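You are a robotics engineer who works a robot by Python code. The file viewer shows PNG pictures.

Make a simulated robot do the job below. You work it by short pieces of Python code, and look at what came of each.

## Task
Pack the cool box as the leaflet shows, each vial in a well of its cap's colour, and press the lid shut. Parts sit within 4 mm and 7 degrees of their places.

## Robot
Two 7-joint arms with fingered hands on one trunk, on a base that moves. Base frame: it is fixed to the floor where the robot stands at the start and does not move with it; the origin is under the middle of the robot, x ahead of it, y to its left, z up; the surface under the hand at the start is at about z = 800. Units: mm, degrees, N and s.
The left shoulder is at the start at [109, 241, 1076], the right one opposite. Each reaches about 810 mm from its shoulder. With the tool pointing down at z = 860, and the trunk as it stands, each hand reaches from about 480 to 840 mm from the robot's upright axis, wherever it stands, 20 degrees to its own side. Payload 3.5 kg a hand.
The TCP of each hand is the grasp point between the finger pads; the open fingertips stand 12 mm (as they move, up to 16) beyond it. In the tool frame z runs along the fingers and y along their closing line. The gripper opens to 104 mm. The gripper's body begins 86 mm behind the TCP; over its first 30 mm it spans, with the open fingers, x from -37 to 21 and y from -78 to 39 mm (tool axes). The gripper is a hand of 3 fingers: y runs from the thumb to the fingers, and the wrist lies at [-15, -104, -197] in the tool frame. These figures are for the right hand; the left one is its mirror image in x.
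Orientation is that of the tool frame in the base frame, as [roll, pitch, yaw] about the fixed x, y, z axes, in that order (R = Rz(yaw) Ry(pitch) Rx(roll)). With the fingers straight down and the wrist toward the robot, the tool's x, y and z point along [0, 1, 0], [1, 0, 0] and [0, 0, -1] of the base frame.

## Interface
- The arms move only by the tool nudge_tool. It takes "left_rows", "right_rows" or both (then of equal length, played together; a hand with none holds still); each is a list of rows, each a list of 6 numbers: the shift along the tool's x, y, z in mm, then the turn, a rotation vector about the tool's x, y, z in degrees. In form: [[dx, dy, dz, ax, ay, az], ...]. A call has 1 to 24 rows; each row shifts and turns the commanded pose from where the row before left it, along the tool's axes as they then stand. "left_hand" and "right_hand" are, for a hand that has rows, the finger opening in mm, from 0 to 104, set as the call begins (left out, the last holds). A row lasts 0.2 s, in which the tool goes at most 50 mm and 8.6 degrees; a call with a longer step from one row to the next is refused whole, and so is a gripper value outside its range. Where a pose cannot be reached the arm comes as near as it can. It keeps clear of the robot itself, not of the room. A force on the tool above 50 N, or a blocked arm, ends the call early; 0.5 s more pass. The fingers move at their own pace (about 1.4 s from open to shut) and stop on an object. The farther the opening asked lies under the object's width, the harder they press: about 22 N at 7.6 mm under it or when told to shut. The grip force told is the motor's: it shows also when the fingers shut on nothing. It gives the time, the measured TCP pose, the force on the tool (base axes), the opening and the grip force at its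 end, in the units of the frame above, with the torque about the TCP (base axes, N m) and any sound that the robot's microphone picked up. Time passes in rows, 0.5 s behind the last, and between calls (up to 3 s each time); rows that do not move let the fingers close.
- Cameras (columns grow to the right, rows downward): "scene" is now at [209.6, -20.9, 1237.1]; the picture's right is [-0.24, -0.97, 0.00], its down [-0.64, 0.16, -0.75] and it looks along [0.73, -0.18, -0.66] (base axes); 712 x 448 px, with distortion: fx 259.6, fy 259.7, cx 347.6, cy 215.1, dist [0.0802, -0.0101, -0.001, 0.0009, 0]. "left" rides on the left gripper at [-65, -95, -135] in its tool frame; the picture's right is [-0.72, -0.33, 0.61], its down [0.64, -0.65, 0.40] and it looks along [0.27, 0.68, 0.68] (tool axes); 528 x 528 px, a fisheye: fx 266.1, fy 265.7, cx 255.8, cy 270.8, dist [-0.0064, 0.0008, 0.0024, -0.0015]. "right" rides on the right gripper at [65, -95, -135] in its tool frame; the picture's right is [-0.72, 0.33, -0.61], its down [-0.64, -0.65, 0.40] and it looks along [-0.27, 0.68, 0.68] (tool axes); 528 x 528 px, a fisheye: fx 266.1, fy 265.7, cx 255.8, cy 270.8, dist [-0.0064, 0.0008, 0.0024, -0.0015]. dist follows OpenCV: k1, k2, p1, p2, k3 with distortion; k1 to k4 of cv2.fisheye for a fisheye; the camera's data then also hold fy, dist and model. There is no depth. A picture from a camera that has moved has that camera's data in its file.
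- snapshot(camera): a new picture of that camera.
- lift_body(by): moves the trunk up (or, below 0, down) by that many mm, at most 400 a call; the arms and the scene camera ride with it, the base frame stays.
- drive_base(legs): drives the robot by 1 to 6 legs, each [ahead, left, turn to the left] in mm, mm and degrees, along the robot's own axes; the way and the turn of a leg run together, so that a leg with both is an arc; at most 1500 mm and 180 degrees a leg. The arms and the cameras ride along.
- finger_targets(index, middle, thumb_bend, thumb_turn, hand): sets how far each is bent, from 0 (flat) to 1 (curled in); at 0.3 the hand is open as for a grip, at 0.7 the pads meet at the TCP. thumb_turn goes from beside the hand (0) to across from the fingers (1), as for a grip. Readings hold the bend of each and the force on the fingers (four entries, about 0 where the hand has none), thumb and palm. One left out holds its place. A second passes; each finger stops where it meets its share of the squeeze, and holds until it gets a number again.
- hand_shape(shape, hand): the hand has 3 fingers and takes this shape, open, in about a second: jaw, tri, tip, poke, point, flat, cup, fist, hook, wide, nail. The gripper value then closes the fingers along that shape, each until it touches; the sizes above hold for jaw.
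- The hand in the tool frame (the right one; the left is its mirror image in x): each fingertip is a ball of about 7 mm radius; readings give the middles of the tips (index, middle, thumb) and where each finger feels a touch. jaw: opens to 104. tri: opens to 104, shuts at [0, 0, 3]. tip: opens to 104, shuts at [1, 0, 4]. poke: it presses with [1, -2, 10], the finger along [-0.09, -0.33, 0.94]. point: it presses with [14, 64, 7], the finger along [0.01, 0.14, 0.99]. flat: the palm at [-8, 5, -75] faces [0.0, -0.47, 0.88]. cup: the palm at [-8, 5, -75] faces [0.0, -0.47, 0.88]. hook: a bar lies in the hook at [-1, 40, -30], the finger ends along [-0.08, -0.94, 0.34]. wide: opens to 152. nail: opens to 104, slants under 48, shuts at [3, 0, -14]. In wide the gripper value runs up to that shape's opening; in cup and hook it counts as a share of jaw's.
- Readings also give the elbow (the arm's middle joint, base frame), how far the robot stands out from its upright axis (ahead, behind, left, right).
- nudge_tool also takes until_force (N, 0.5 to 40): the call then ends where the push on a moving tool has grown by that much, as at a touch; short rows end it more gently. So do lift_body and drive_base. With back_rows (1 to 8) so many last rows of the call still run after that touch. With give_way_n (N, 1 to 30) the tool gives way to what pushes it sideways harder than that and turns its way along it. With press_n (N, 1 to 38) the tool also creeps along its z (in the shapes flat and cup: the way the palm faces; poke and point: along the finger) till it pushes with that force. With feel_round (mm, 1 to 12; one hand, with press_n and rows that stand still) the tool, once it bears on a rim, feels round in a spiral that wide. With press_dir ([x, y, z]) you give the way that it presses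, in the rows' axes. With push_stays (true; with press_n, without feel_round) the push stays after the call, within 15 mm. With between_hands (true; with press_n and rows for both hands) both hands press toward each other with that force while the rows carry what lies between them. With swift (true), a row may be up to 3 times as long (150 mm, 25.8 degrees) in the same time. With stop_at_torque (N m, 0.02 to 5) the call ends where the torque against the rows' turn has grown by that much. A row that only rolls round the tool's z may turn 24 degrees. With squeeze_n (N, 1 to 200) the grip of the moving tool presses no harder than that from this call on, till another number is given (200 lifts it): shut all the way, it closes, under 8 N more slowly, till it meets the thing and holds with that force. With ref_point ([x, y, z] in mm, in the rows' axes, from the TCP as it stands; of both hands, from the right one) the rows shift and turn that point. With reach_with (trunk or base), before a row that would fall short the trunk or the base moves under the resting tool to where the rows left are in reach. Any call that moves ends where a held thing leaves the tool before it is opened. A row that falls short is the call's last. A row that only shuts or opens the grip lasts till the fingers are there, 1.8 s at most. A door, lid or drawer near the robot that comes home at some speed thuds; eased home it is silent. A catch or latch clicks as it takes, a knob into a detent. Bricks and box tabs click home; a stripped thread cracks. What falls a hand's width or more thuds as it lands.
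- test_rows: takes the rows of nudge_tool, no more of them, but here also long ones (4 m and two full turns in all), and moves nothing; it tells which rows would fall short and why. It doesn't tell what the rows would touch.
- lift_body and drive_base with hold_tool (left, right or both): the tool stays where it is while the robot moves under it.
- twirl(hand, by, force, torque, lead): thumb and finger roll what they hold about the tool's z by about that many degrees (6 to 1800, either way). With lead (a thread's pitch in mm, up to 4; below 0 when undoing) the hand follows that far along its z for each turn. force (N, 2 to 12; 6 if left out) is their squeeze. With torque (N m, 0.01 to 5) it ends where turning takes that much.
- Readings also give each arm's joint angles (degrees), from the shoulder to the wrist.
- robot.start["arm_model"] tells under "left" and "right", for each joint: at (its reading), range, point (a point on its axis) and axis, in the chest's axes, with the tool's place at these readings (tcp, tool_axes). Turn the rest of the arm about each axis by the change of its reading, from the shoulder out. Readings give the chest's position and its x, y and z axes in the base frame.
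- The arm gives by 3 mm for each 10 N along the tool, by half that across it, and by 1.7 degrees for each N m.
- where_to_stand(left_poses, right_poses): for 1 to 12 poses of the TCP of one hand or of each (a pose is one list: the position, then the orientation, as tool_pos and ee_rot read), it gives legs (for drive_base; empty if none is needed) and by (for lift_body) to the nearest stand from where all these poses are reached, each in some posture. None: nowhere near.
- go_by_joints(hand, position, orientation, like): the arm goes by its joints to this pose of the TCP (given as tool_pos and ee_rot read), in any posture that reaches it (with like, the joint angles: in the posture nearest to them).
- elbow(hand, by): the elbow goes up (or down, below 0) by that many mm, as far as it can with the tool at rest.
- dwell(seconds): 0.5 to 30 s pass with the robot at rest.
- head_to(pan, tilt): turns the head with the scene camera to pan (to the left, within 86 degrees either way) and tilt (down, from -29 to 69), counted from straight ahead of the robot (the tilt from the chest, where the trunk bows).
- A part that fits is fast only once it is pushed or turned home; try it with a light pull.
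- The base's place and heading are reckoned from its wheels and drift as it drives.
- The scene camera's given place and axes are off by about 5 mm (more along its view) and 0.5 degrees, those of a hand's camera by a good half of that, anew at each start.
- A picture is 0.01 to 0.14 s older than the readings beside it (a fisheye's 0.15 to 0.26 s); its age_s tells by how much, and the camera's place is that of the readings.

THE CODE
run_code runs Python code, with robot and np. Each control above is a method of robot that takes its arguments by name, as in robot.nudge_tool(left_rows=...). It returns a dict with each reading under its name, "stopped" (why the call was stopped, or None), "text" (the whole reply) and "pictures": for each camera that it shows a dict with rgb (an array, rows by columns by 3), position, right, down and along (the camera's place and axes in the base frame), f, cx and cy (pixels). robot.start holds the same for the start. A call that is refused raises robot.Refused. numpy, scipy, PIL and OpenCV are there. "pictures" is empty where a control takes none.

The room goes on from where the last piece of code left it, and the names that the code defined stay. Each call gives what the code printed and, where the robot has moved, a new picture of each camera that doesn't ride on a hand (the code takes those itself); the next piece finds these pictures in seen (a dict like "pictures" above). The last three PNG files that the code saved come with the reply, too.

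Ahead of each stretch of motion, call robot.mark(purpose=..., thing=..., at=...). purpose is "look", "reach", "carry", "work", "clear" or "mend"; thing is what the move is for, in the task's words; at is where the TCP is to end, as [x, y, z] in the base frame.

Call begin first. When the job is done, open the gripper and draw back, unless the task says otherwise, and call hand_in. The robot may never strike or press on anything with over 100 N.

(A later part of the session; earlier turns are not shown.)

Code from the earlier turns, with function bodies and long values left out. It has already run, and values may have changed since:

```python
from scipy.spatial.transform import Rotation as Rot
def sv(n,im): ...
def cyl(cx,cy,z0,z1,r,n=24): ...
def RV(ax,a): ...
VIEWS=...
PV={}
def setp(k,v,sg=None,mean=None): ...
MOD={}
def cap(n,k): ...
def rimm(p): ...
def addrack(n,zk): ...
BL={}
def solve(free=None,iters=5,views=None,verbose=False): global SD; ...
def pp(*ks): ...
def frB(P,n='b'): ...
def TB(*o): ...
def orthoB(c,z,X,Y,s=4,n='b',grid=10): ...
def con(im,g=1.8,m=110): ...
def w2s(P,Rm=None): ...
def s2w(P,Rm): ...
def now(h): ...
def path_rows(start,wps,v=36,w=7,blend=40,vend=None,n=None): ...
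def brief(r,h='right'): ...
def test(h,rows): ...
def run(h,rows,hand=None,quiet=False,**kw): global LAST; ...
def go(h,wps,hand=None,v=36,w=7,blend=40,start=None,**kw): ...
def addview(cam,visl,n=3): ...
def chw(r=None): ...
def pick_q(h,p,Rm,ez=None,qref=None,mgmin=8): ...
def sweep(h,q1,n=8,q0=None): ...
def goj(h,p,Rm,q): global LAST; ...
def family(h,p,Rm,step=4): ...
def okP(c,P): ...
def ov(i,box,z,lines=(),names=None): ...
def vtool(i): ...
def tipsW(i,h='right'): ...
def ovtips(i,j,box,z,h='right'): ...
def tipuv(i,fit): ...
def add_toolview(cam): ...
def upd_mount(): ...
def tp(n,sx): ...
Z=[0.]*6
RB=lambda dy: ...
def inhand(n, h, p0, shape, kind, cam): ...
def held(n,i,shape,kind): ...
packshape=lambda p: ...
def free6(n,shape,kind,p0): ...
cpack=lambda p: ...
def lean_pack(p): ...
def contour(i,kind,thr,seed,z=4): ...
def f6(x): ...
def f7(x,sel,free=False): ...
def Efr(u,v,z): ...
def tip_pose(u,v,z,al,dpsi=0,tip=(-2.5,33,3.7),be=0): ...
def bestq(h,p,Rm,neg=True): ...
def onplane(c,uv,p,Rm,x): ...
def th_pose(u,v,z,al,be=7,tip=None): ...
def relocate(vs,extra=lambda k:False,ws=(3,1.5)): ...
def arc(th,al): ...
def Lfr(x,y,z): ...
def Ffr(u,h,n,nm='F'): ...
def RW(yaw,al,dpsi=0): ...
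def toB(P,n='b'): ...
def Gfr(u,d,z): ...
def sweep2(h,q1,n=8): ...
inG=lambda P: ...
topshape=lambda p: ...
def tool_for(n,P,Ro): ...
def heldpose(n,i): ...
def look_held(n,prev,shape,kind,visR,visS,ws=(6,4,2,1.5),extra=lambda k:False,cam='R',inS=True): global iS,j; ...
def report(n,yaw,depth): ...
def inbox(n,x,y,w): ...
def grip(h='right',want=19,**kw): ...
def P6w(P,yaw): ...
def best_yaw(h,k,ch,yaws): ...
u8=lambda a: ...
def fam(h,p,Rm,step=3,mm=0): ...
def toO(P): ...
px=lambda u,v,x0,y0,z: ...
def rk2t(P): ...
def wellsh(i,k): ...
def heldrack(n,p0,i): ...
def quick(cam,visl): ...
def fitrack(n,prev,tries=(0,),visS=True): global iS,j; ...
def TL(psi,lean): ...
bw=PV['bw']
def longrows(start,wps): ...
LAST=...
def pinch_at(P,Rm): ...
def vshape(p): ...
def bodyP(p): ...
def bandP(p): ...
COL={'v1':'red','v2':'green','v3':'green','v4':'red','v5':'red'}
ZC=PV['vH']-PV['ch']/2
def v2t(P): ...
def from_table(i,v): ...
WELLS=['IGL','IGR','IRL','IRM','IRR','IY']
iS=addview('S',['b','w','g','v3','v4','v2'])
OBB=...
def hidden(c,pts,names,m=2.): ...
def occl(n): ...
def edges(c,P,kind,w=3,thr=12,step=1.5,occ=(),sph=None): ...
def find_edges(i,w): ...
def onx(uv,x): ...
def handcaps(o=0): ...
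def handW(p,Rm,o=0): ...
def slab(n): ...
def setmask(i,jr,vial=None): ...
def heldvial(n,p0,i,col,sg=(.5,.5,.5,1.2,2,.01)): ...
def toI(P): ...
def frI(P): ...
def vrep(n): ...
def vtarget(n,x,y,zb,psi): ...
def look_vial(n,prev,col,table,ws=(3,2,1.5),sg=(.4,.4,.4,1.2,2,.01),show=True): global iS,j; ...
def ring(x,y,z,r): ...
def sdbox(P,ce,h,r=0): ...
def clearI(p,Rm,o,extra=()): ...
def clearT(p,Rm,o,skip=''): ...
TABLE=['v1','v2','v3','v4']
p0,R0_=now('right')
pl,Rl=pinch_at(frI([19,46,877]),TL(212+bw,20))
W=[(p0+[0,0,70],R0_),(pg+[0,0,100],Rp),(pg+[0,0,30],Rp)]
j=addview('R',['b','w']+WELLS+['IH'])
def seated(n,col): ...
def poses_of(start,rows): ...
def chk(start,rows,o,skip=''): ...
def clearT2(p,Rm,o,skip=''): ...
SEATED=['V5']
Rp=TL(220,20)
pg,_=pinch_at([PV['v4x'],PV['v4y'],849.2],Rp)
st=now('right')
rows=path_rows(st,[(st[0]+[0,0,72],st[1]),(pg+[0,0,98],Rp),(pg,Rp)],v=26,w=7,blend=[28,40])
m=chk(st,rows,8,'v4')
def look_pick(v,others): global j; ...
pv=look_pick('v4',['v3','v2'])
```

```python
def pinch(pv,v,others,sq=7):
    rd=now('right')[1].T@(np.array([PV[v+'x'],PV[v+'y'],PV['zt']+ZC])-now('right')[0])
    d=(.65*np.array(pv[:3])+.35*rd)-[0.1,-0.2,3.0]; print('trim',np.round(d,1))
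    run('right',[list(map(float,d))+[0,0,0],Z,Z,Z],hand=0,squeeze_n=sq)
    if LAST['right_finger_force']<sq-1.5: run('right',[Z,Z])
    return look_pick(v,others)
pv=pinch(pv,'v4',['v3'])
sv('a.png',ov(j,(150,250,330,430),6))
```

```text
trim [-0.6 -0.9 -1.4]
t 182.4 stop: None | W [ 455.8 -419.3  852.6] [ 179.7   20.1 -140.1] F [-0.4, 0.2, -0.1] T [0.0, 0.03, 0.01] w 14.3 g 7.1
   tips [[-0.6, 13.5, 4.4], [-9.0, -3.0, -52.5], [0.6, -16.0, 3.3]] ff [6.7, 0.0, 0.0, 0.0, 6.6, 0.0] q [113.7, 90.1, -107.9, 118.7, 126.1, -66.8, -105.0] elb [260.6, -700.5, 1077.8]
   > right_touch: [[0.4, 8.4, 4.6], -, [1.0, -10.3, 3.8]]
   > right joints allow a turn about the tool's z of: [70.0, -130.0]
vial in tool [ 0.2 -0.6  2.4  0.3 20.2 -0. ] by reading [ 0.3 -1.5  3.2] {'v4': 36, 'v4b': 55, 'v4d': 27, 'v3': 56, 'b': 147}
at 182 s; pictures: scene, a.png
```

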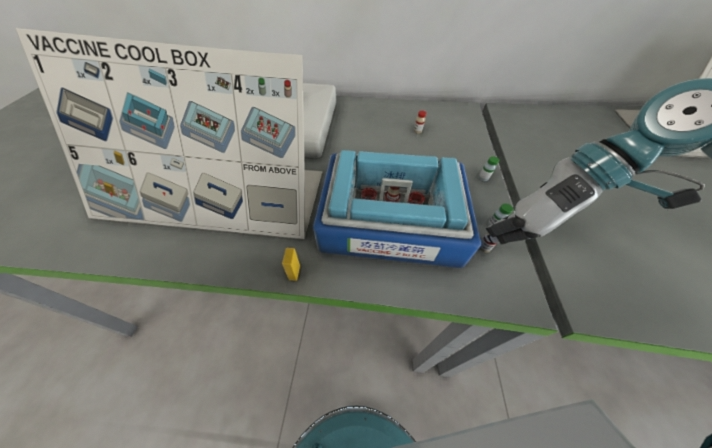

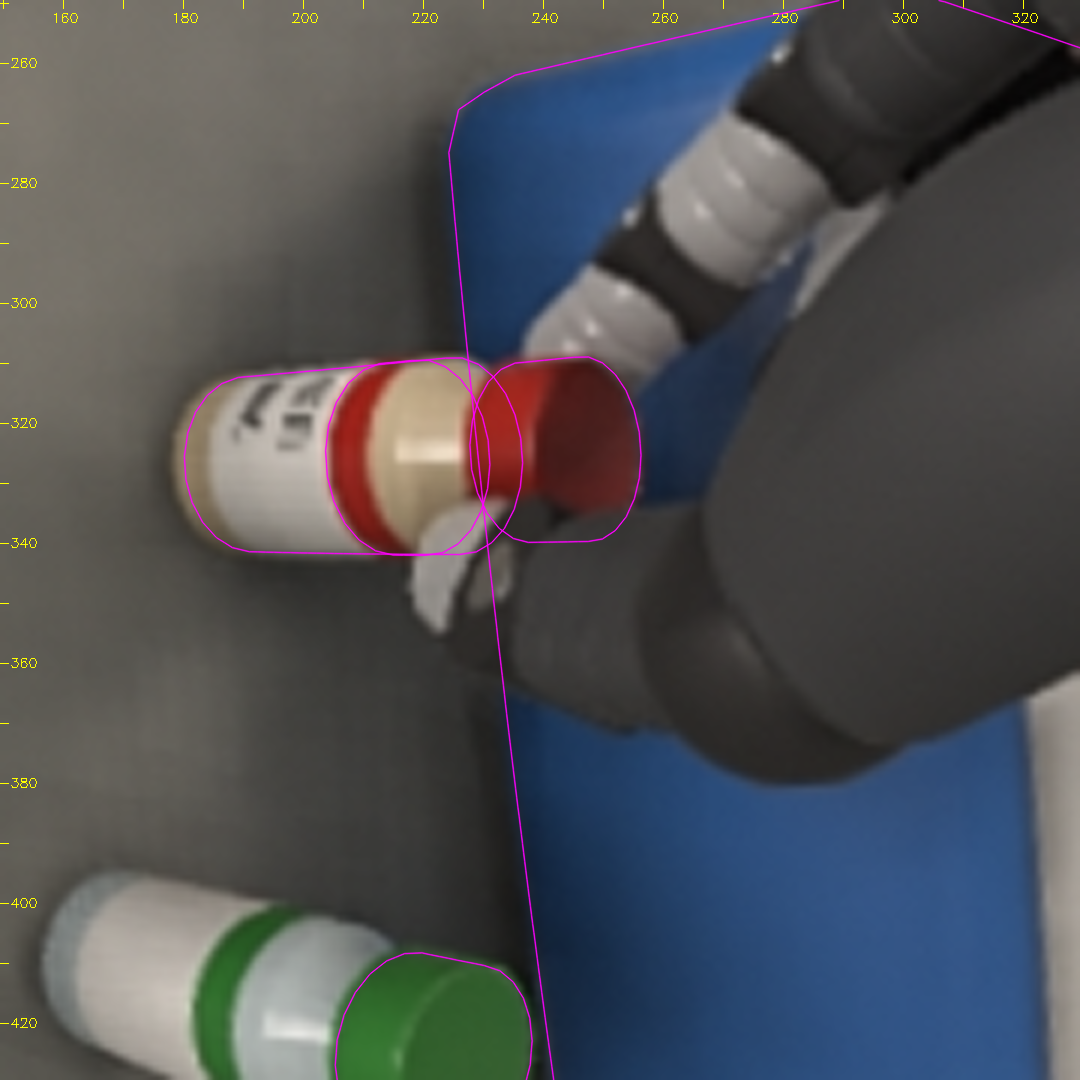

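```python
def fit_in_hand(n,pv,v,others):
    heldvial(n,pv,j,COL[v],(.5,.5,.5,1.5,2,.01)); VIEWS[j]['vis']=[n+'c',n+'b',n+'d']; VIEWS[j]['sph']=handW(*vtool(j))
    for w in (3,2,1.5): find_edges(j,w); solve(lambda k:k[:-1]==n,3,views=[j])
    pp(*[f'{n}{a}' for a in range(5)]); return [PV[f'{n}{a}'] for a in range(6)]
def vclear(n,start,rows):
    out=[]
    for p,Rm in poses_of(start,rows):
        P=p+Rm@[PV[f'{n}{a}'] for a in range(3)]; Q=toB(np.array([P-[0,0,z] for z in np.linspace(0,ZC-4,8)]))
        d={k:(sdbox(Q,ce,[h[0]-7,h[1]-7,h[2]] if False else h)-np.r_[[11]*7,7]).min() for k,(ce,h) in OBB.items() if k!='box'}
        if abs(Q[0,0])>60 or abs(Q[0,1])>95: d['box']=(sdbox(Q,*OBB['box'])-11).min()
        k=min(d,key=d.get); out.append(f'{d[k]:.0f}{k}')
    print(out)
def carry_vial(n,v,x,y,psi,top=926,vv=27):
    st=vtool(j); pl,Rl=vtarget(n,x,y,853,psi); up=top+ZC+3
    rows=path_rows(st,[(np.r_[st[0][:2],up],st[1]),(np.r_[pl[:2],up],Rl),(pl,Rl)],v=vv,w=6,blend=[42,32])
    m=chk(st,rows,0,v); vclear(n,st,rows)
    robot.mark(purpose='carry',thing=COL[v]+' vial',at=[float(a) for a in vtarget(n,x,y,827,psi)[0]])
    return rows,m
pv=fit_in_hand('te',pv,'v4',[])
rows,m=carry_vial('te','v4',19,46,212+bw)
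if m>3 and test('right',rows): run('right',rows); TABLE.remove('v4')
```

```text
te0=0.59(0.13) te1=-1.13(0.24) te2=1.96(0.32) te3=-1.28(0.35) te4=18.0(0.3)
['18box', '19box', '30box', '52box', '65PR', '66PR', '61PR', '61PR', '61PR', '64IH', '63IH', '62IH', '62IH', '42PF', '21PF', '11PF', '9PL']
['29box', '29box', '29box', '29box', '36box', '37PR', '19PR', '16PR', '18PR', '25IH', '18IH', '18IH', '19IH', '16PF', '15PF', '15PF', '15PF']
17 rows: every row is in reach
t 186.3 stop: None | W [ 543.7 -207.1  905. ] [-178.4   18.1 -152.6] F [-0.5, 0.1, -0.9] T [0.02, -0.04, 0.0] w 14.3 g 6.8
   tips [[-0.6, 13.5, 4.4], [-7.3, -2.8, -58.7], [0.6, -16.0, 3.3]] ff [6.6, 0.0, 0.0, 0.0, 6.6, 0.0] q [115.7, 49.0, -100.9, 105.6, 116.0, -50.9, -61.1] elb [423.2, -565.5, 1117.6]
   > right_touch: [[0.8, 9.1, 3.4], -, [0.4, -11.0, 3.4]]
   > right joints allow a turn about the tool's z of: [30.0, -150.0]
at 186 s; pictures: scene
```

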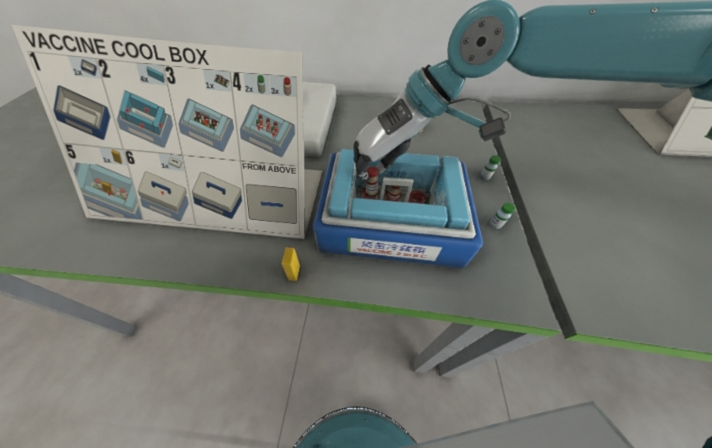

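```python
def ovc(i,box,z,g=2.0,m=80,**kw):
    keep=VIEWS[i]['c0']['rgb']; VIEWS[i]['c0']['rgb']=con(keep,g,m); im=ov(i,box,z,**kw); VIEWS[i]['c0']['rgb']=keep; return im
pv2=look_vial('tf',pv,'red',['v1','v2','v3']); vrep('te')
sv('a.png',ovc(j,(130,260,300,430),6,1.6,85,names=['tfc','tfb','tfd','IH','V5']+WELLS,lines=[ring(19,46,848.1,12)])); sv('b.png',ov(iS,(330,110,460,230),8,names=['tfc','tfb','IH','V5']+WELLS))
```

```text
cap [ 17.5  45.1 904.3] bottom [ 18.9  44.5 854.7] | vtool-read [-0.9  1.1  1. ] | tf0=0.67(0.10) tf1=-1.10(0.14) tf2=1.68(0.19) tf3=-0.09(0.27) tf4=17.1(0.3)
0.17 {'b': 169, 'IGL': 56, 'IGR': 79, 'IRL': 6, 'IRM': 24, 'IRR': 77, 'IY': 117, 'IH': 116, 'V5': 31, 'tfc': 32, 'tfb': 21, 'tfd': 16}
cap [ 17.6  45.1 904. ] bottom [ 17.9  45.  854.5] | vtool-read [-0.9  1.1  1. ] | te0=0.59(0.00) te1=-1.13(0.00) te2=1.96(0.00) te3=-1.28(0.00) te4=18.0(0.0)
at 186 s; pictures: a.png, b.png
```

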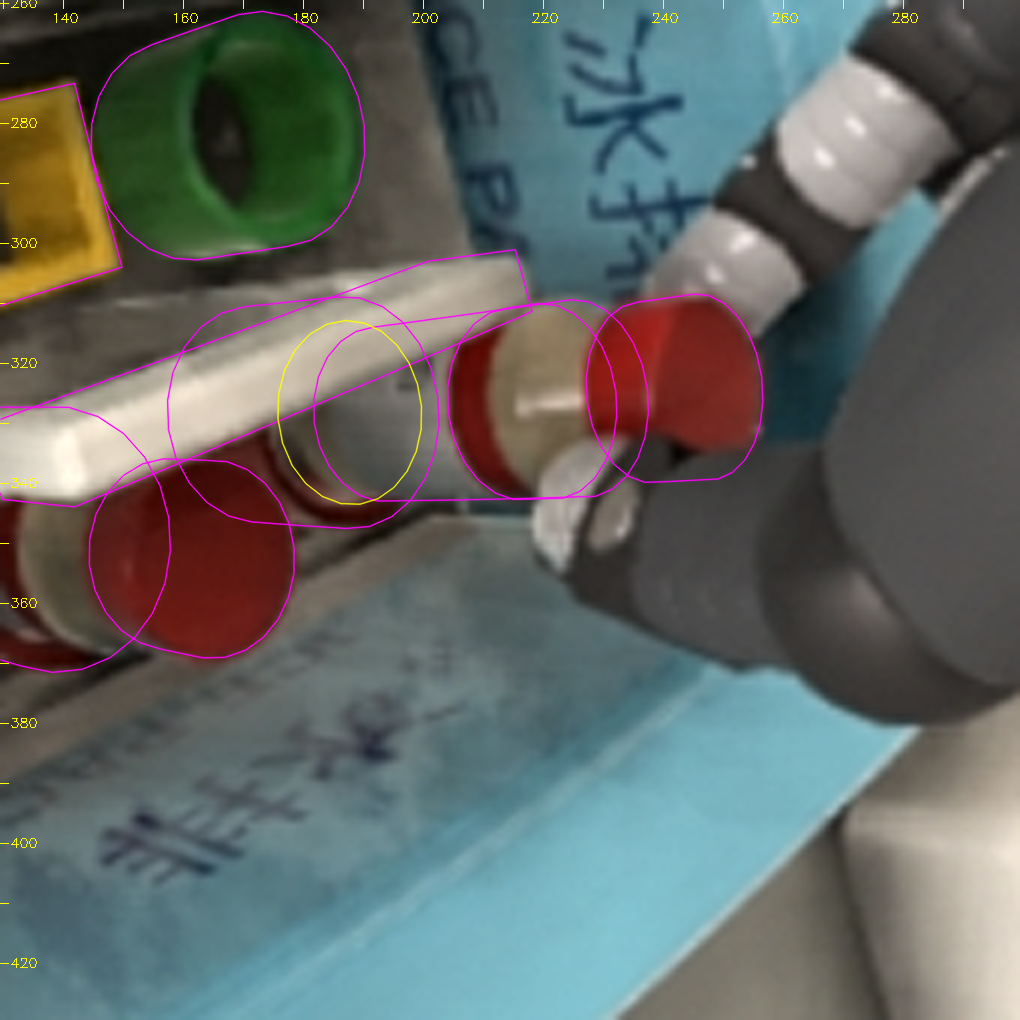

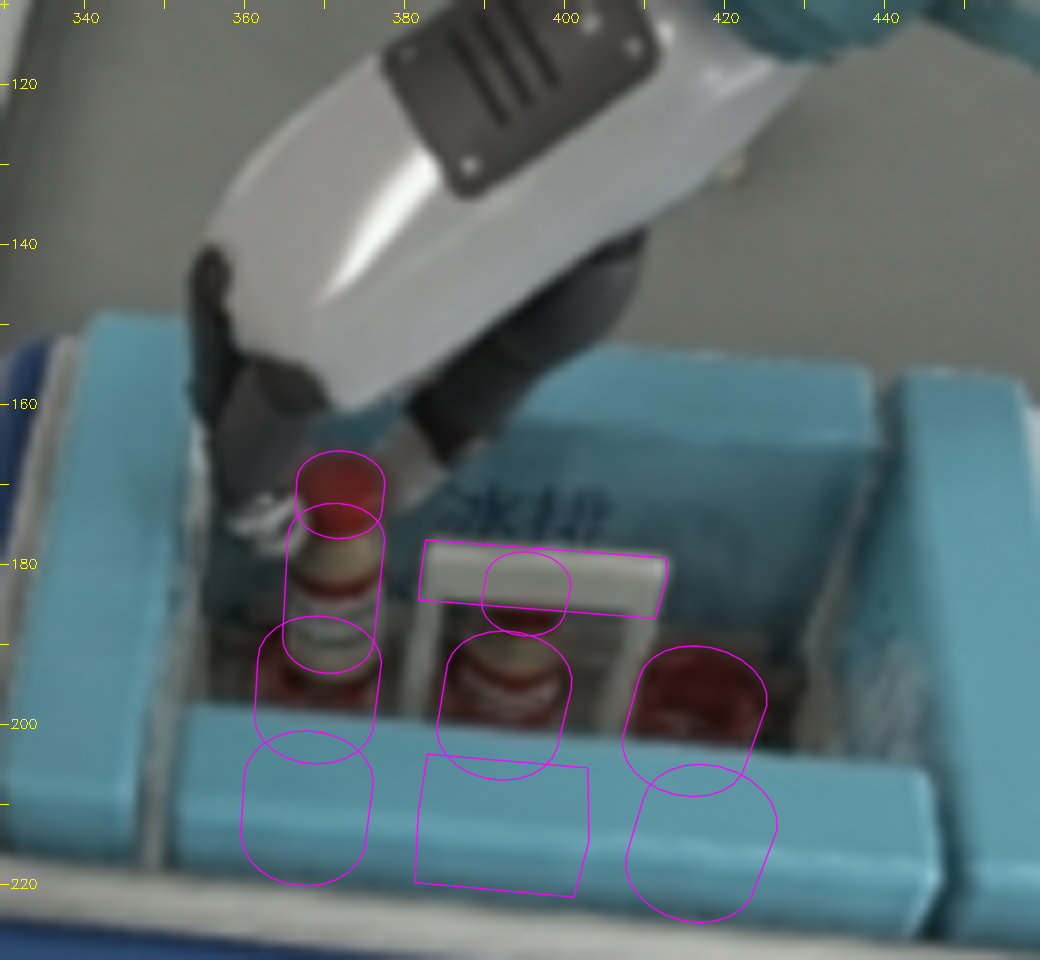

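```python
for a,v in enumerate([0.6,-1.1,1.9,-0.8,18.5,0]): PV[f'tg{a}']=v
vrep('tg')
def insert(n,x,y,psi,zend=825.5):
    st=vtool(j); rows=path_rows(st,[vtarget(n,x,y,851.5,psi),vtarget(n,x,y,zend,psi)],v=3.4,w=1.5,blend=1); chk(st,rows,0)
    if test('right',rows): run('right',rows,until_force=2.5)
    P=now('right')[0]+now('right')[1]@[PV[f'{n}{a}'] for a in range(3)]; print('foot by reading',np.round(toI(P-[0,0,ZC]),1))
insert('tg',19,46,212+bw)
```

```text
cap [ 17.6  45.1 904.1] bottom [ 17.6  44.4 854.5] | vtool-read [-0.9  1.1  1. ] | tg0=0.60(0.00) tg1=-1.10(0.00) tg2=1.90(0.00) tg3=-0.80(0.00) tg4=18.5(0.0)
['10PL', '8PL', '7PL', '7PL', '6PL', '6PL', '6PL', '5PL', '5PL', '4PL', '4PL']
11 rows: every row is in reach
t 189.1 stop: stopped in row 11 (right hand): the force on the tool changed by as much as was asked; the commanded pose now lies on the row's line, as far along as the tool got | W [ 547.2 -205.   879.5] [-179.    18.4 -152.7] F [-0.4, -0.2, 1.4] T [-0.01, 0.02, 0.01] w 14.3 g 7.2
   tips [[-0.6, 13.5, 4.4], [-7.3, -2.8, -58.7], [0.6, -16.0, 3.3]] ff [7.0, 0.1, 0.1, 0.0, 6.8, 0.0] q [113.1, 49.0, -102.7, 105.1, 115.3, -47.5, -63.6] elb [423.9, -566.5, 1105.2]
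   > right_touch: [[0.6, 9.2, 3.6], -, [1.2, -11.1, 3.1]]
   > right joints allow a turn about the tool's z of: [30.0, -150.0]
   > stopped in row 11 (right hand): the force on the tool changed by as much as was asked; the commanded pose now lies on the row's line, as far along as the tool got
foot by reading [ 21.9  46.5 828. ]
at 189 s; pictures: scene
```

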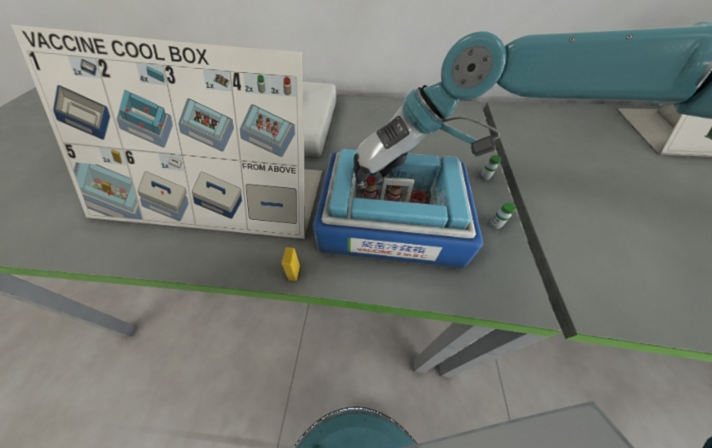

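```python
def release(v,n,x,y):
    robot.mark(purpose='clear',thing=COL[v]+' vial',at=[float(a) for a in now('right')[0]+[0,0,65]])
    run('right',[Z,Z],hand=24)
    for k,val in ((f'S{n}x',x),(f'S{n}y',y),(f'S{n}z',827.3)): setp(k,val,1.5)
    seated(n,COL[v]); SEATED.append('V'+n)
release('v4','4',19,46)
j=addview('R',['b']+WELLS+['IH','V5']); setmask(j,j); relocate([j]); print(vtool(j)[0]-now('right')[0])
sv('a.png',ovc(j,(130,260,300,430),6,1.6,85,names=['V4','IH','V5']+WELLS))
st=now('right')
for lean,psi in ((12,142),(15,142),(18,142),(15,146),(18,146),(20,148)):
    pl,Rl=pinch_at(frI([19,-46,877]),TL(psi+bw,lean)); b=bestq('right',pl,Rl); Rp=TL(130,lean); pg,_=pinch_at([PV['v1x'],PV['v1y'],849.3],Rp)
    print(lean,psi,clearT2(pl,Rl,4),np.round(b[0]),round(b[1]),round(b[3]),bestq('right',pg,Rp)[3])
    test('right',longrows(st,[(st[0]+[0,0,72],st[1]),(pg+[0,0,90],Rp),(pg,Rp),(pg+[0,0,125],Rp),(pl+[0,0,100],Rl),(pl,Rl)]))
```

```text
t 190.8 stop: None | W [ 547.4 -205.1  879.3] [-179.    18.4 -152.7] F [0.0, 0.2, 1.2] T [0.0, -0.01, 0.02] w 23.3 g 0.0
   tips [[0.3, 20.3, 5.1], [-9.2, -4.8, -49.7], [0.5, -19.8, 3.0]] ff [0.0, 0.2, 0.0, 0.1, 0.0, 0.0] q [113.1, 49.0, -102.7, 105.1, 115.3, -47.5, -63.6] elb [423.9, -566.5, 1105.2]
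   > right joints allow a turn about the tool's z of: [30.0, -150.0]
[-0.9  0.9  0. ]
12 142 (np.float64(2.939248025658321), 'PF') [-26. 134.  29. 132.  55. -36.  62.] 12 290 562.5455169480427
6 rows: every row is in reach
15 142 (np.float64(3.88874280165348), 'PR') [-26. 136.  30. 133.  52. -39.  65.] 11 284 556.3920731197518
6 rows: every row is in reach
18 142 (np.float64(4.745927102726251), 'PR') [-27. 137.  31. 134.  49. -43.  68.] 10 278 550.4617855818012
6 rows: every row is in reach
15 146 (np.float64(2.2226301788575373), 'PR') [-26. 134.  29. 133.  53. -36.  59.] 11 286 556.3920731197518
6 rows: every row is in reach
18 146 (np.float64(2.989947276550934), 'PR') [-26. 136.  30. 134.  49. -40.  63.] 10 280 550.4617855818012
6 rows: every row is in reach
20 148 (np.float64(2.6241209297039862), 'PR') [-26. 136.  30. 135.  47. -40.  62.] 9 277 546.6439951399987
6 rows: every row is in reach
at 191 s; pictures: scene, a.png
```

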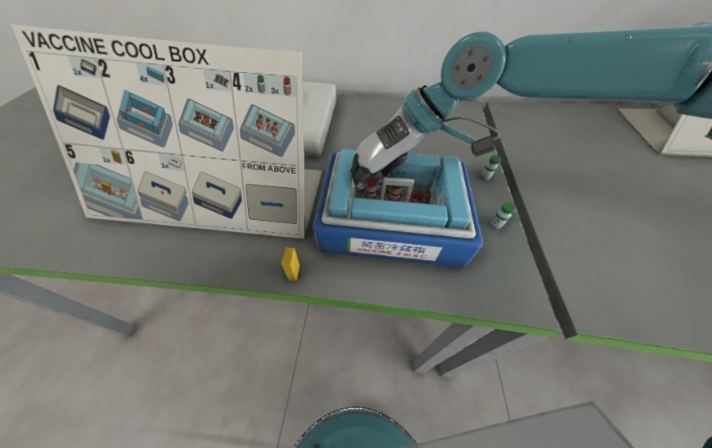

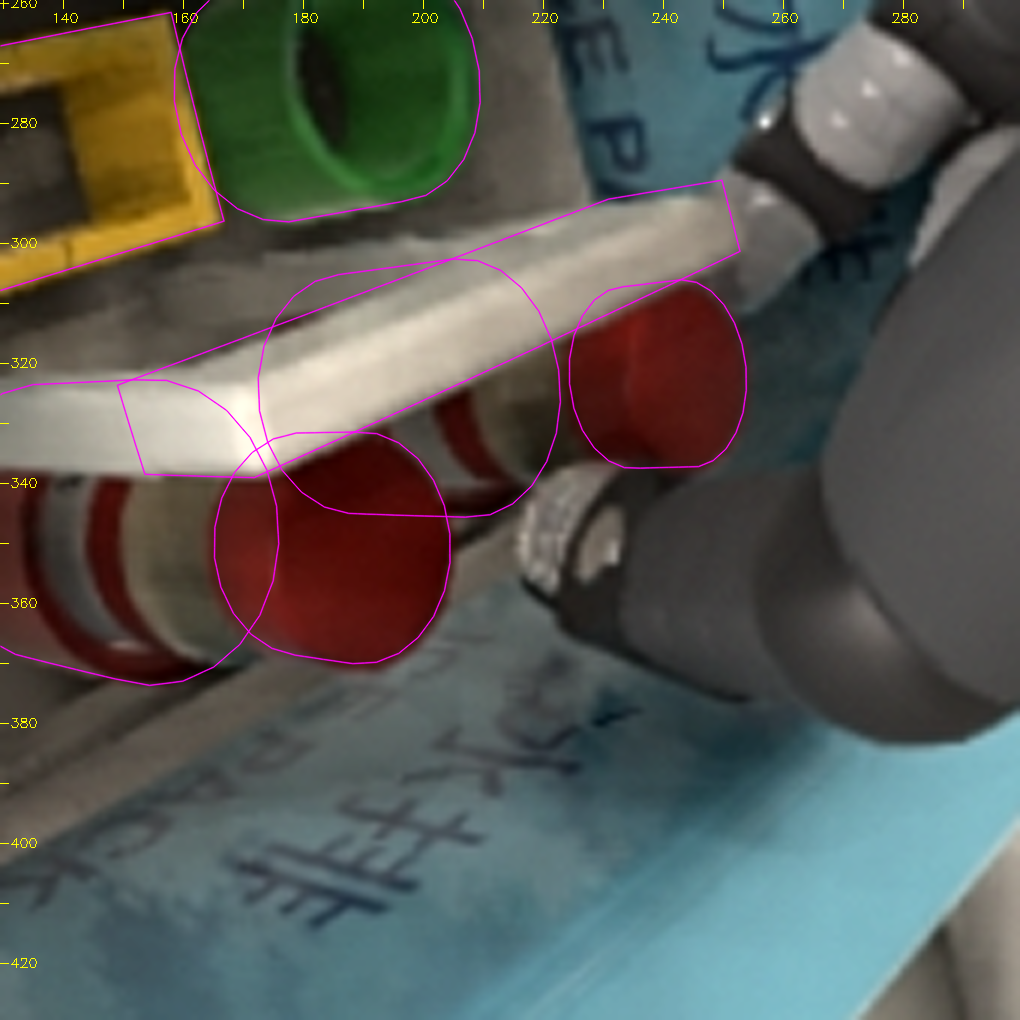

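```python
Rp=TL(130,17); pg,_=pinch_at([PV['v1x'],PV['v1y'],849.3],Rp)
st=now('right')
rows=path_rows(st,[(st[0]+[0,0,72],st[1]),(pg+[-25,0,85],Rp),(pg+[0,0,28],Rp)],v=34,w=7.5,blend=[28,35])
m=chk(st,rows,4,'')
robot.mark(purpose='reach',thing='red vial',at=[float(x) for x in pg])
if m>2 and test('right',rows): run('right',rows)
pv=look_pick('v1',['l'])
sv('a.png',ov(j,(0,100,400,500),2.6))
```

```text
['3PF', '8PF', '30PF', '32PF', '31PF', '34PF', '50PF', '65box', '78box', '94box', '111box', '96v1', '81v1', '70v1', '45v1', '28v1', '20v1']
17 rows: every row is in reach
t 194.7 stop: None | W [ 821.1 -343.   876.1] [179.7  16.7 130.1] F [0.3, 0.2, -0.1] T [-0.01, -0.01, 0.01] w 23.3 g 0.1
   tips [[0.3, 20.3, 5.1], [-8.9, -3.7, -46.5], [0.5, -19.8, 3.0]] ff [0.0, 0.1, 0.1, 0.0, 0.0, 0.0] q [110.7, 32.2, -109.7, 48.4, 96.5, -42.2, -13.2] elb [455.5, -484.9, 1101.4]
   > right joints allow a turn about the tool's z of: [90.0, -10.0]
vial in tool [ 5.3 -1.1 27.3  0.3 16.5 -0. ] by reading [ 6.8 -0.2 25.7] {'v1': 43, 'v1b': 52, 'v1d': 28, 'l': 179}
at 195 s; pictures: scene, a.png
```

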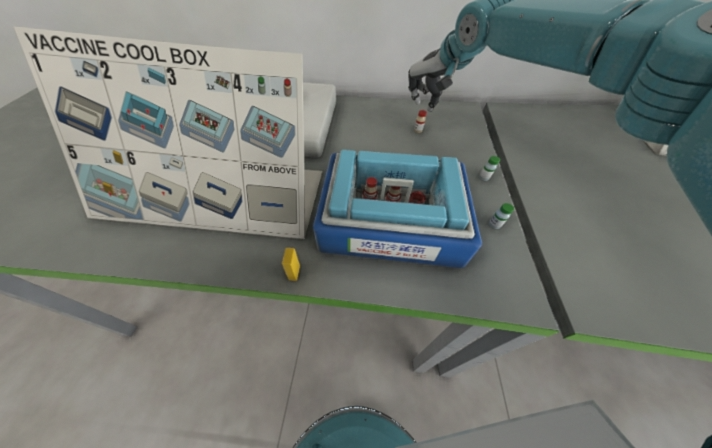

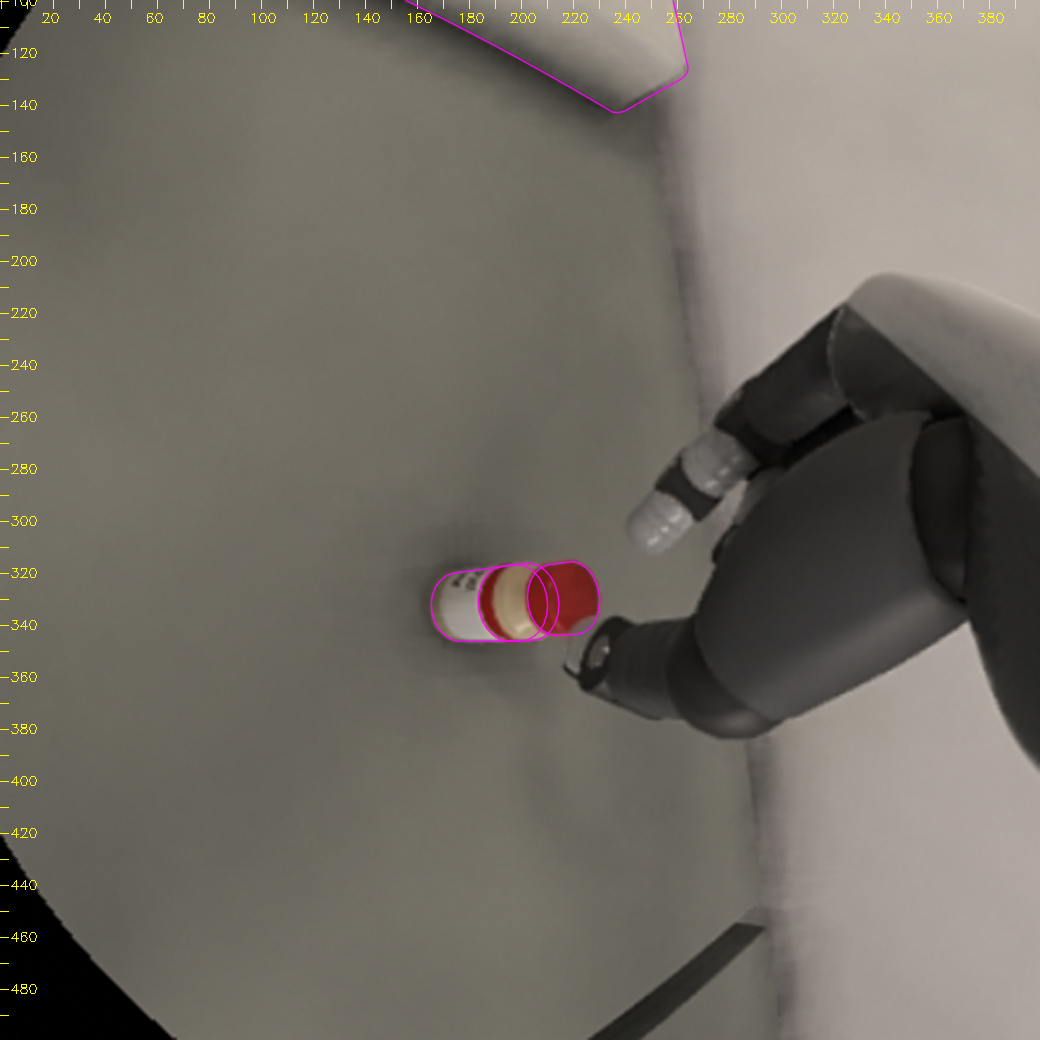

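```python
def down_to(v,Rp,others,hand=32):
    pa,Ra=vtool(j); pb,Rb=now('right'); st=(.7*pa+.3*pb,Ra)
    go('right',[(np.array([PV[v+'x'],PV[v+'y'],PV['zt']+ZC])-Rp@[0.1,-0.2,3.0],Rp)],hand=hand,v=10,w=3,start=st)
    return look_pick(v,others)
pv=down_to('v1',Rp,['l'])
sv('a.png',ov(j,(150,250,330,430),6))
```

```text
5 rows: every row is in reach
t 196.0 stop: None | W [ 820.7 -343.9  852.7] [-180.    17.1  130.1] F [-1.0, -0.1, 0.2] T [0.01, 0.02, 0.02] w 32.9 g 0.2
   tips [[-0.2, 22.0, 4.2], [-8.9, -3.7, -46.5], [-0.2, -23.7, 3.4]] ff [0.0, 0.0, 0.0, 0.0, 0.0, 0.1] q [109.1, 31.6, -112.4, 47.9, 97.4, -39.0, -13.0] elb [454.8, -483.5, 1095.4]
   > right joints allow a turn about the tool's z of: [0.0, -10.0]
vial in tool [ 0.1 -0.7  4.   0.  17.  -0. ] by reading [0.5 0.8 3.2] {'v1': 49, 'v1b': 59, 'v1d': 28, 'l': 222}
at 196 s; pictures: scene, a.png
```

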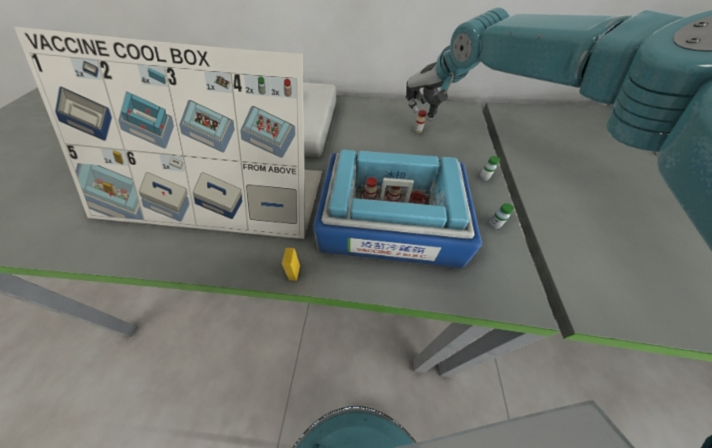

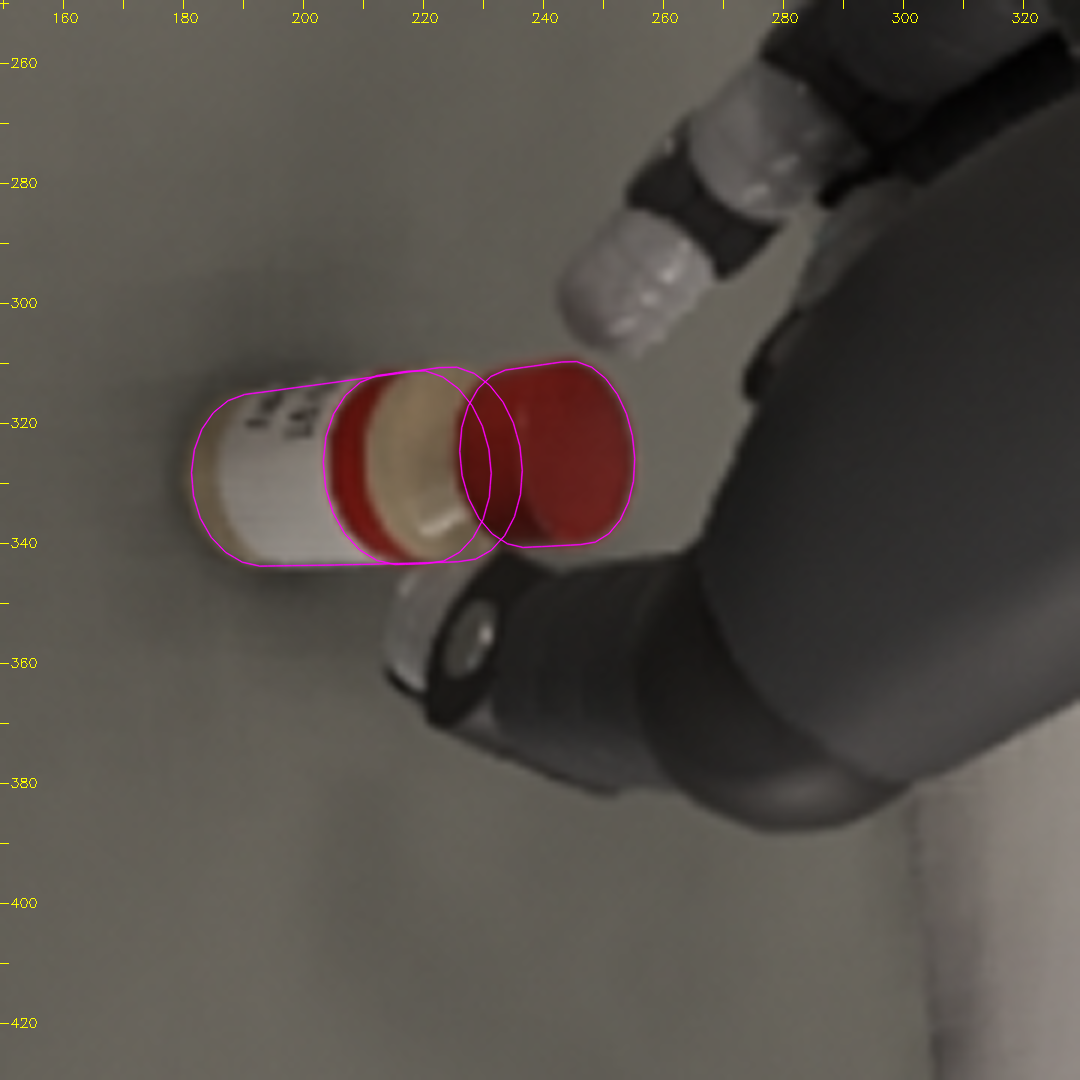

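```python
pv=pinch(pv,'v1',['l']); pv=fit_in_hand('th',pv,'v1',[])
sv('a.png',ov(j,(150,250,330,430),6))
rows,m=carry_vial('th','v1',19,-46,142+bw,vv=30); print(m,test('right',rows))
```

```text
trim [0.1 0.  0.7]
t 197.9 stop: None | W [ 820.7 -343.5  851.5] [-180.    17.1  130.1] F [-0.3, 0.5, -0.8] T [0.04, -0.01, 0.0] w 20.3 g 7.4
   tips [[1.1, 16.2, 3.5], [-10.2, -4.1, -53.5], [0.0, -14.6, 1.8]] ff [5.3, 0.0, 0.0, 0.1, 5.4, 0.0] q [109.0, 31.5, -112.4, 47.8, 97.4, -38.9, -13.0] elb [455.9, -482.2, 1093.6]
   > right_touch: [[1.2, 10.4, 2.5], -, [0.1, -7.8, 3.4]]
   > right joints allow a turn about the tool's z of: [0.0, -10.0]
vial in tool [-0.5  1.1  1.3  0.1 16.9 -0. ] by reading [-0.1  0.6  2.1] {'v1': 33, 'v1b': 31, 'v1d': 26, 'l': 160}
th0=-0.14(0.13) th1=1.67(0.23) th2=1.27(0.30) th3=1.00(0.33) th4=14.6(0.3)
['160box', '165box', '175box', '188box', '191box', '175box', '152box', '130box', '111box', '91PF', '73PF', '62PF', '60PF', '60PF', '44PF', '21PF', '11PF', '9PF']
['196box', '196box', '196box', '196box', '189box', '166box', '139box', '112box', '86box', '63box', '45box', '26PF', '17PF', '16PF', '15PF', '15PF', '15PF', '15PF']
18 rows: every row is in reach
9.251802171317335 True
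at 198 s; pictures: scene, a.png
```

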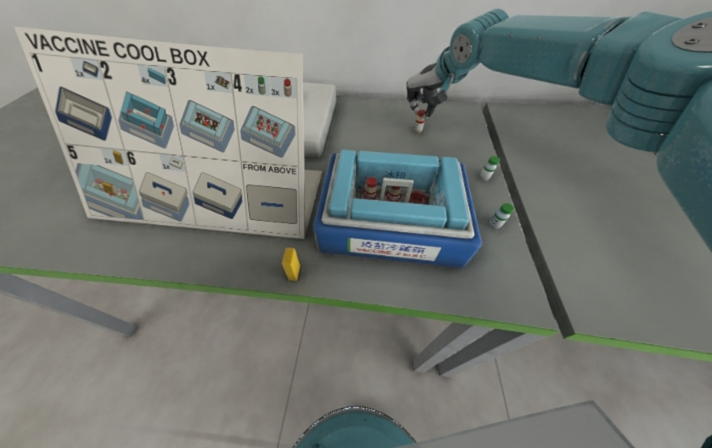

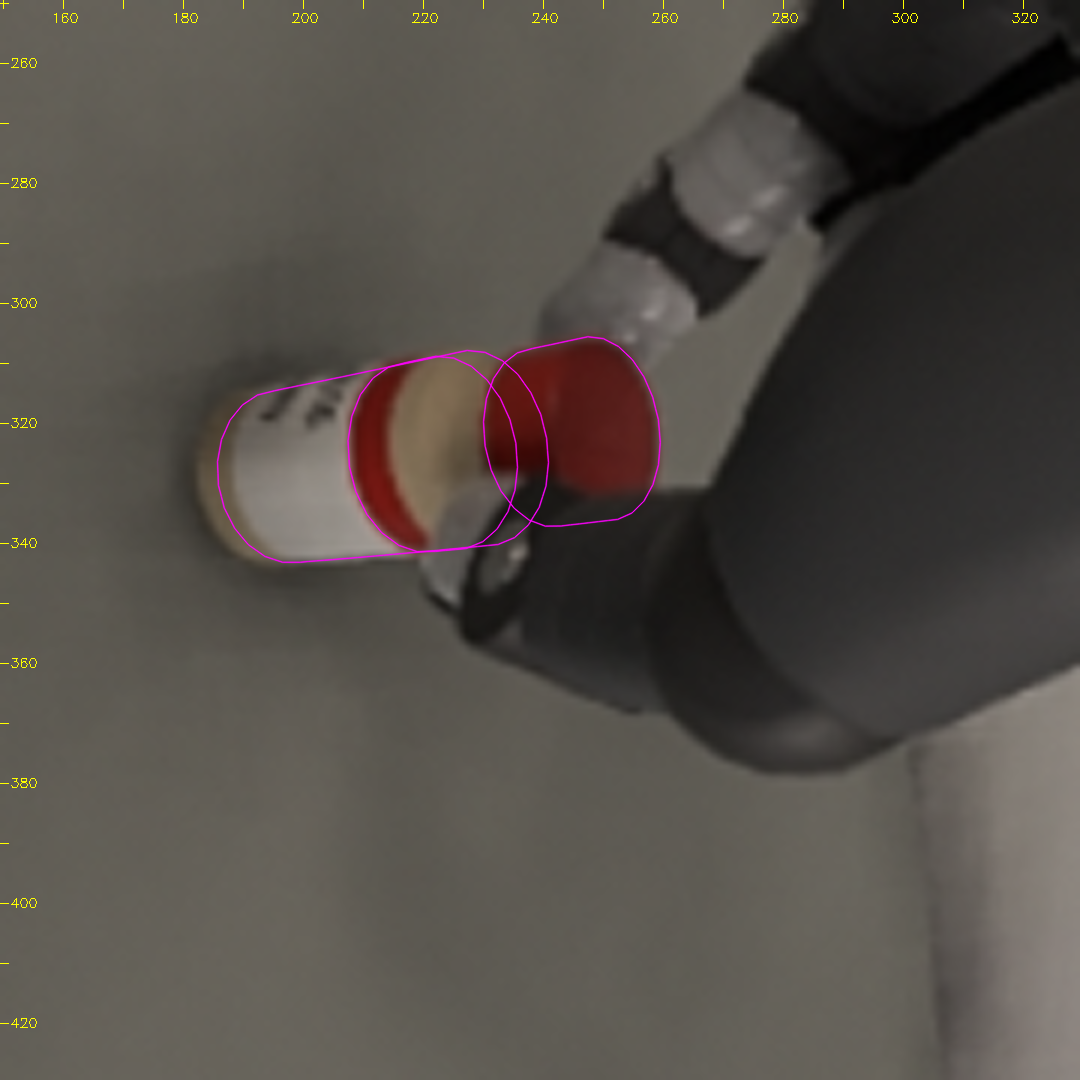

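```python
def score(c,kind):
    f=c['rgb'].astype(np.float32); r,g,b=f[...,0],f[...,1],f[...,2]
    if kind=='minc': return f.min(2)
    return dict(cyan=(g+b)/2-r,blue=b-r,red=r-(g+b)/2,green=g-(r+b)/2,yellow=(r+g)/2-b,white=r,lum=f.mean(2))[kind]
setp('ul',5.5,2)
def bodyP(p): return cyl(0,0,p['ul'],30,p['ur'])
for v in COL: MOD[v+'b']=((lambda p,v=v:bodyP(p)+[p[v+'x'],p[v+'y'],p['zt']]),'minc')
cal=[i for i in range(95,len(VIEWS)) if VIEWS[i]['cam']=='R' and any(n in VIEWS[i]['vis'] for n in('v1b','v4b'))]; print(cal)
for i in cal: VIEWS[i]['vis']=[n for n in VIEWS[i]['vis'] if n!='l']
for w in (2,1.5):
    for i in cal: find_edges(i,w)
    solve(lambda k:k in('ul','ur','uz0') or any(k.startswith(f'n{i}_') for i in cal),3,views=cal)
pp('ul','ur','uz0')
def heldvial(n,p0,i,col,sg=(.5,.5,.5,1.2,2,.01)):
    for a in range(6): setp(f'{n}{a}',p0[a],sg[a])
    MOD[n+'c']=held(n,i,lambda p:v2t(cyl(0,0,p['vH']-p['ch'],p['vH'],p['cr'])),col)
    MOD[n+'b']=held(n,i,lambda p:v2t(bodyP(p)),'minc'); MOD[n+'d']=held(n,i,lambda p:v2t(bandP(p)),col)
pv=fit_in_hand('th',[0,1,2.8,1,17,0],'v1',[])
sv('a.png',np.concatenate([ov(cal[-1],(170,295,270,355),10,names=['v1','v1b','v1d']),ov(j,(170,295,270,355),10)],0))
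```

```text
[103, 108, 109]
ul=7.8(0.1) ur=11.2(0.0) uz0=27.7(0.1)
th0=-0.06(0.13) th1=1.45(0.23) th2=1.37(0.33) th3=3.25(0.26) th4=17.4(0.2)
at 198 s; pictures: a.png
```

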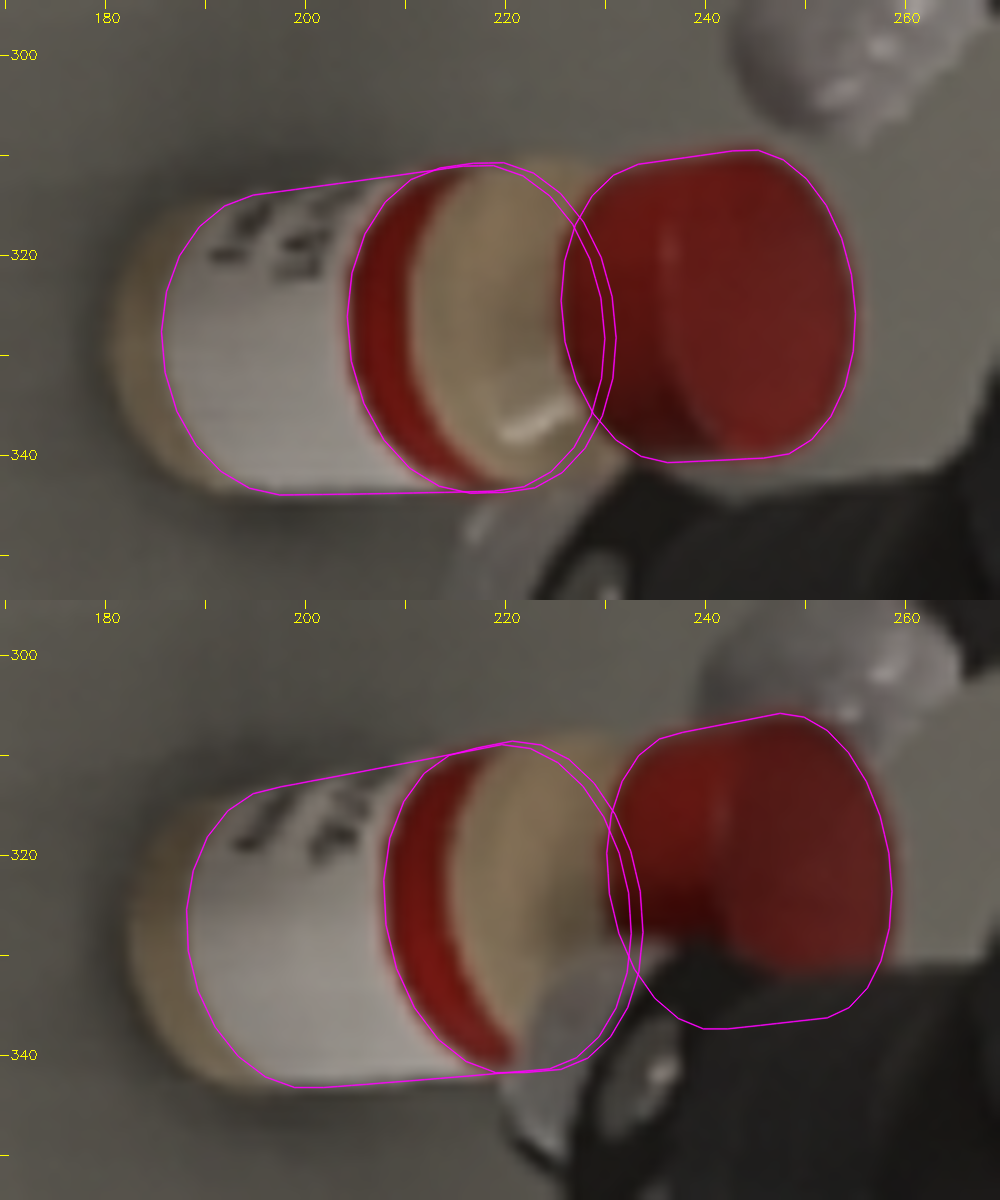

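```python
PV['th3']=2.0; PV['th1']=.8
rows,m=carry_vial('th','v1',19,-46,142+bw,vv=30)
if m>3 and test('right',rows):
    run('right',rows); TABLE.remove('v1')
    pv2=look_vial('ti',[PV[f'th{a}'] for a in range(6)],'red',['v2','v3'],sg=(.6,.8,.5,2,2,.01))
    sv('a.png',ovc(j,(130,260,300,430),6,1.6,85,names=['tic','tib','tid','IH']+SEATED+WELLS,lines=[ring(19,-46,848.1,12)])); sv('b.png',ov(iS,(350,110,480,230),8,names=['tic','tib','IH']+WELLS))
```

```text
['160box', '165box', '175box', '188box', '191box', '175box', '152box', '130box', '111box', '91PF', '73PF', '62PF', '60PF', '60PF', '44PF', '21PF', '11PF', '9PF']
['195box', '195box', '195box', '195box', '188box', '166box', '138box', '112box', '86box', '63box', '45box', '26PF', '17PF', '16PF', '15PF', '15PF', '15PF', '15PF']
18 rows: every row is in reach
t 201.9 stop: None | W [ 537.6 -297.8  904.2] [178.7  17.4 136.9] F [0.5, 0.4, 0.6] T [-0.01, 0.01, -0.01] w 20.4 g 7.0
   tips [[1.1, 16.2, 3.5], [-7.7, -3.0, -58.2], [0.0, -14.6, 1.8]] ff [4.9, 0.0, 0.0, 0.0, 5.0, 0.0] q [136.3, 58.5, -122.8, 134.5, 57.0, -58.1, 48.4] elb [376.3, -612.6, 1159.1]
   > right_touch: [[1.5, 11.4, 3.0], -, [0.2, -7.7, 3.1]]
   > right joints allow a turn about the tool's z of: [120.0, -210.0]
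cap [ 19.6 -43.9 906.6] bottom [ 18.8 -44.7 857. ] | vtool-read [0.2 1.2 2.7] | ti0=0.22(0.12) ti1=0.76(0.22) ti2=0.32(0.30) ti3=2.69(0.29) ti4=17.6(0.3)
0.18 {'b': 139, 'w': 275, 'v2': 31, 'v3': 26, 'IRL': 16, 'IRM': 17, 'IRR': 30, 'IH': 117, 'V4': 20, 'tic': 33, 'tib': 28, 'tid': 25}
at 202 s; pictures: scene, a.png, b.png
```

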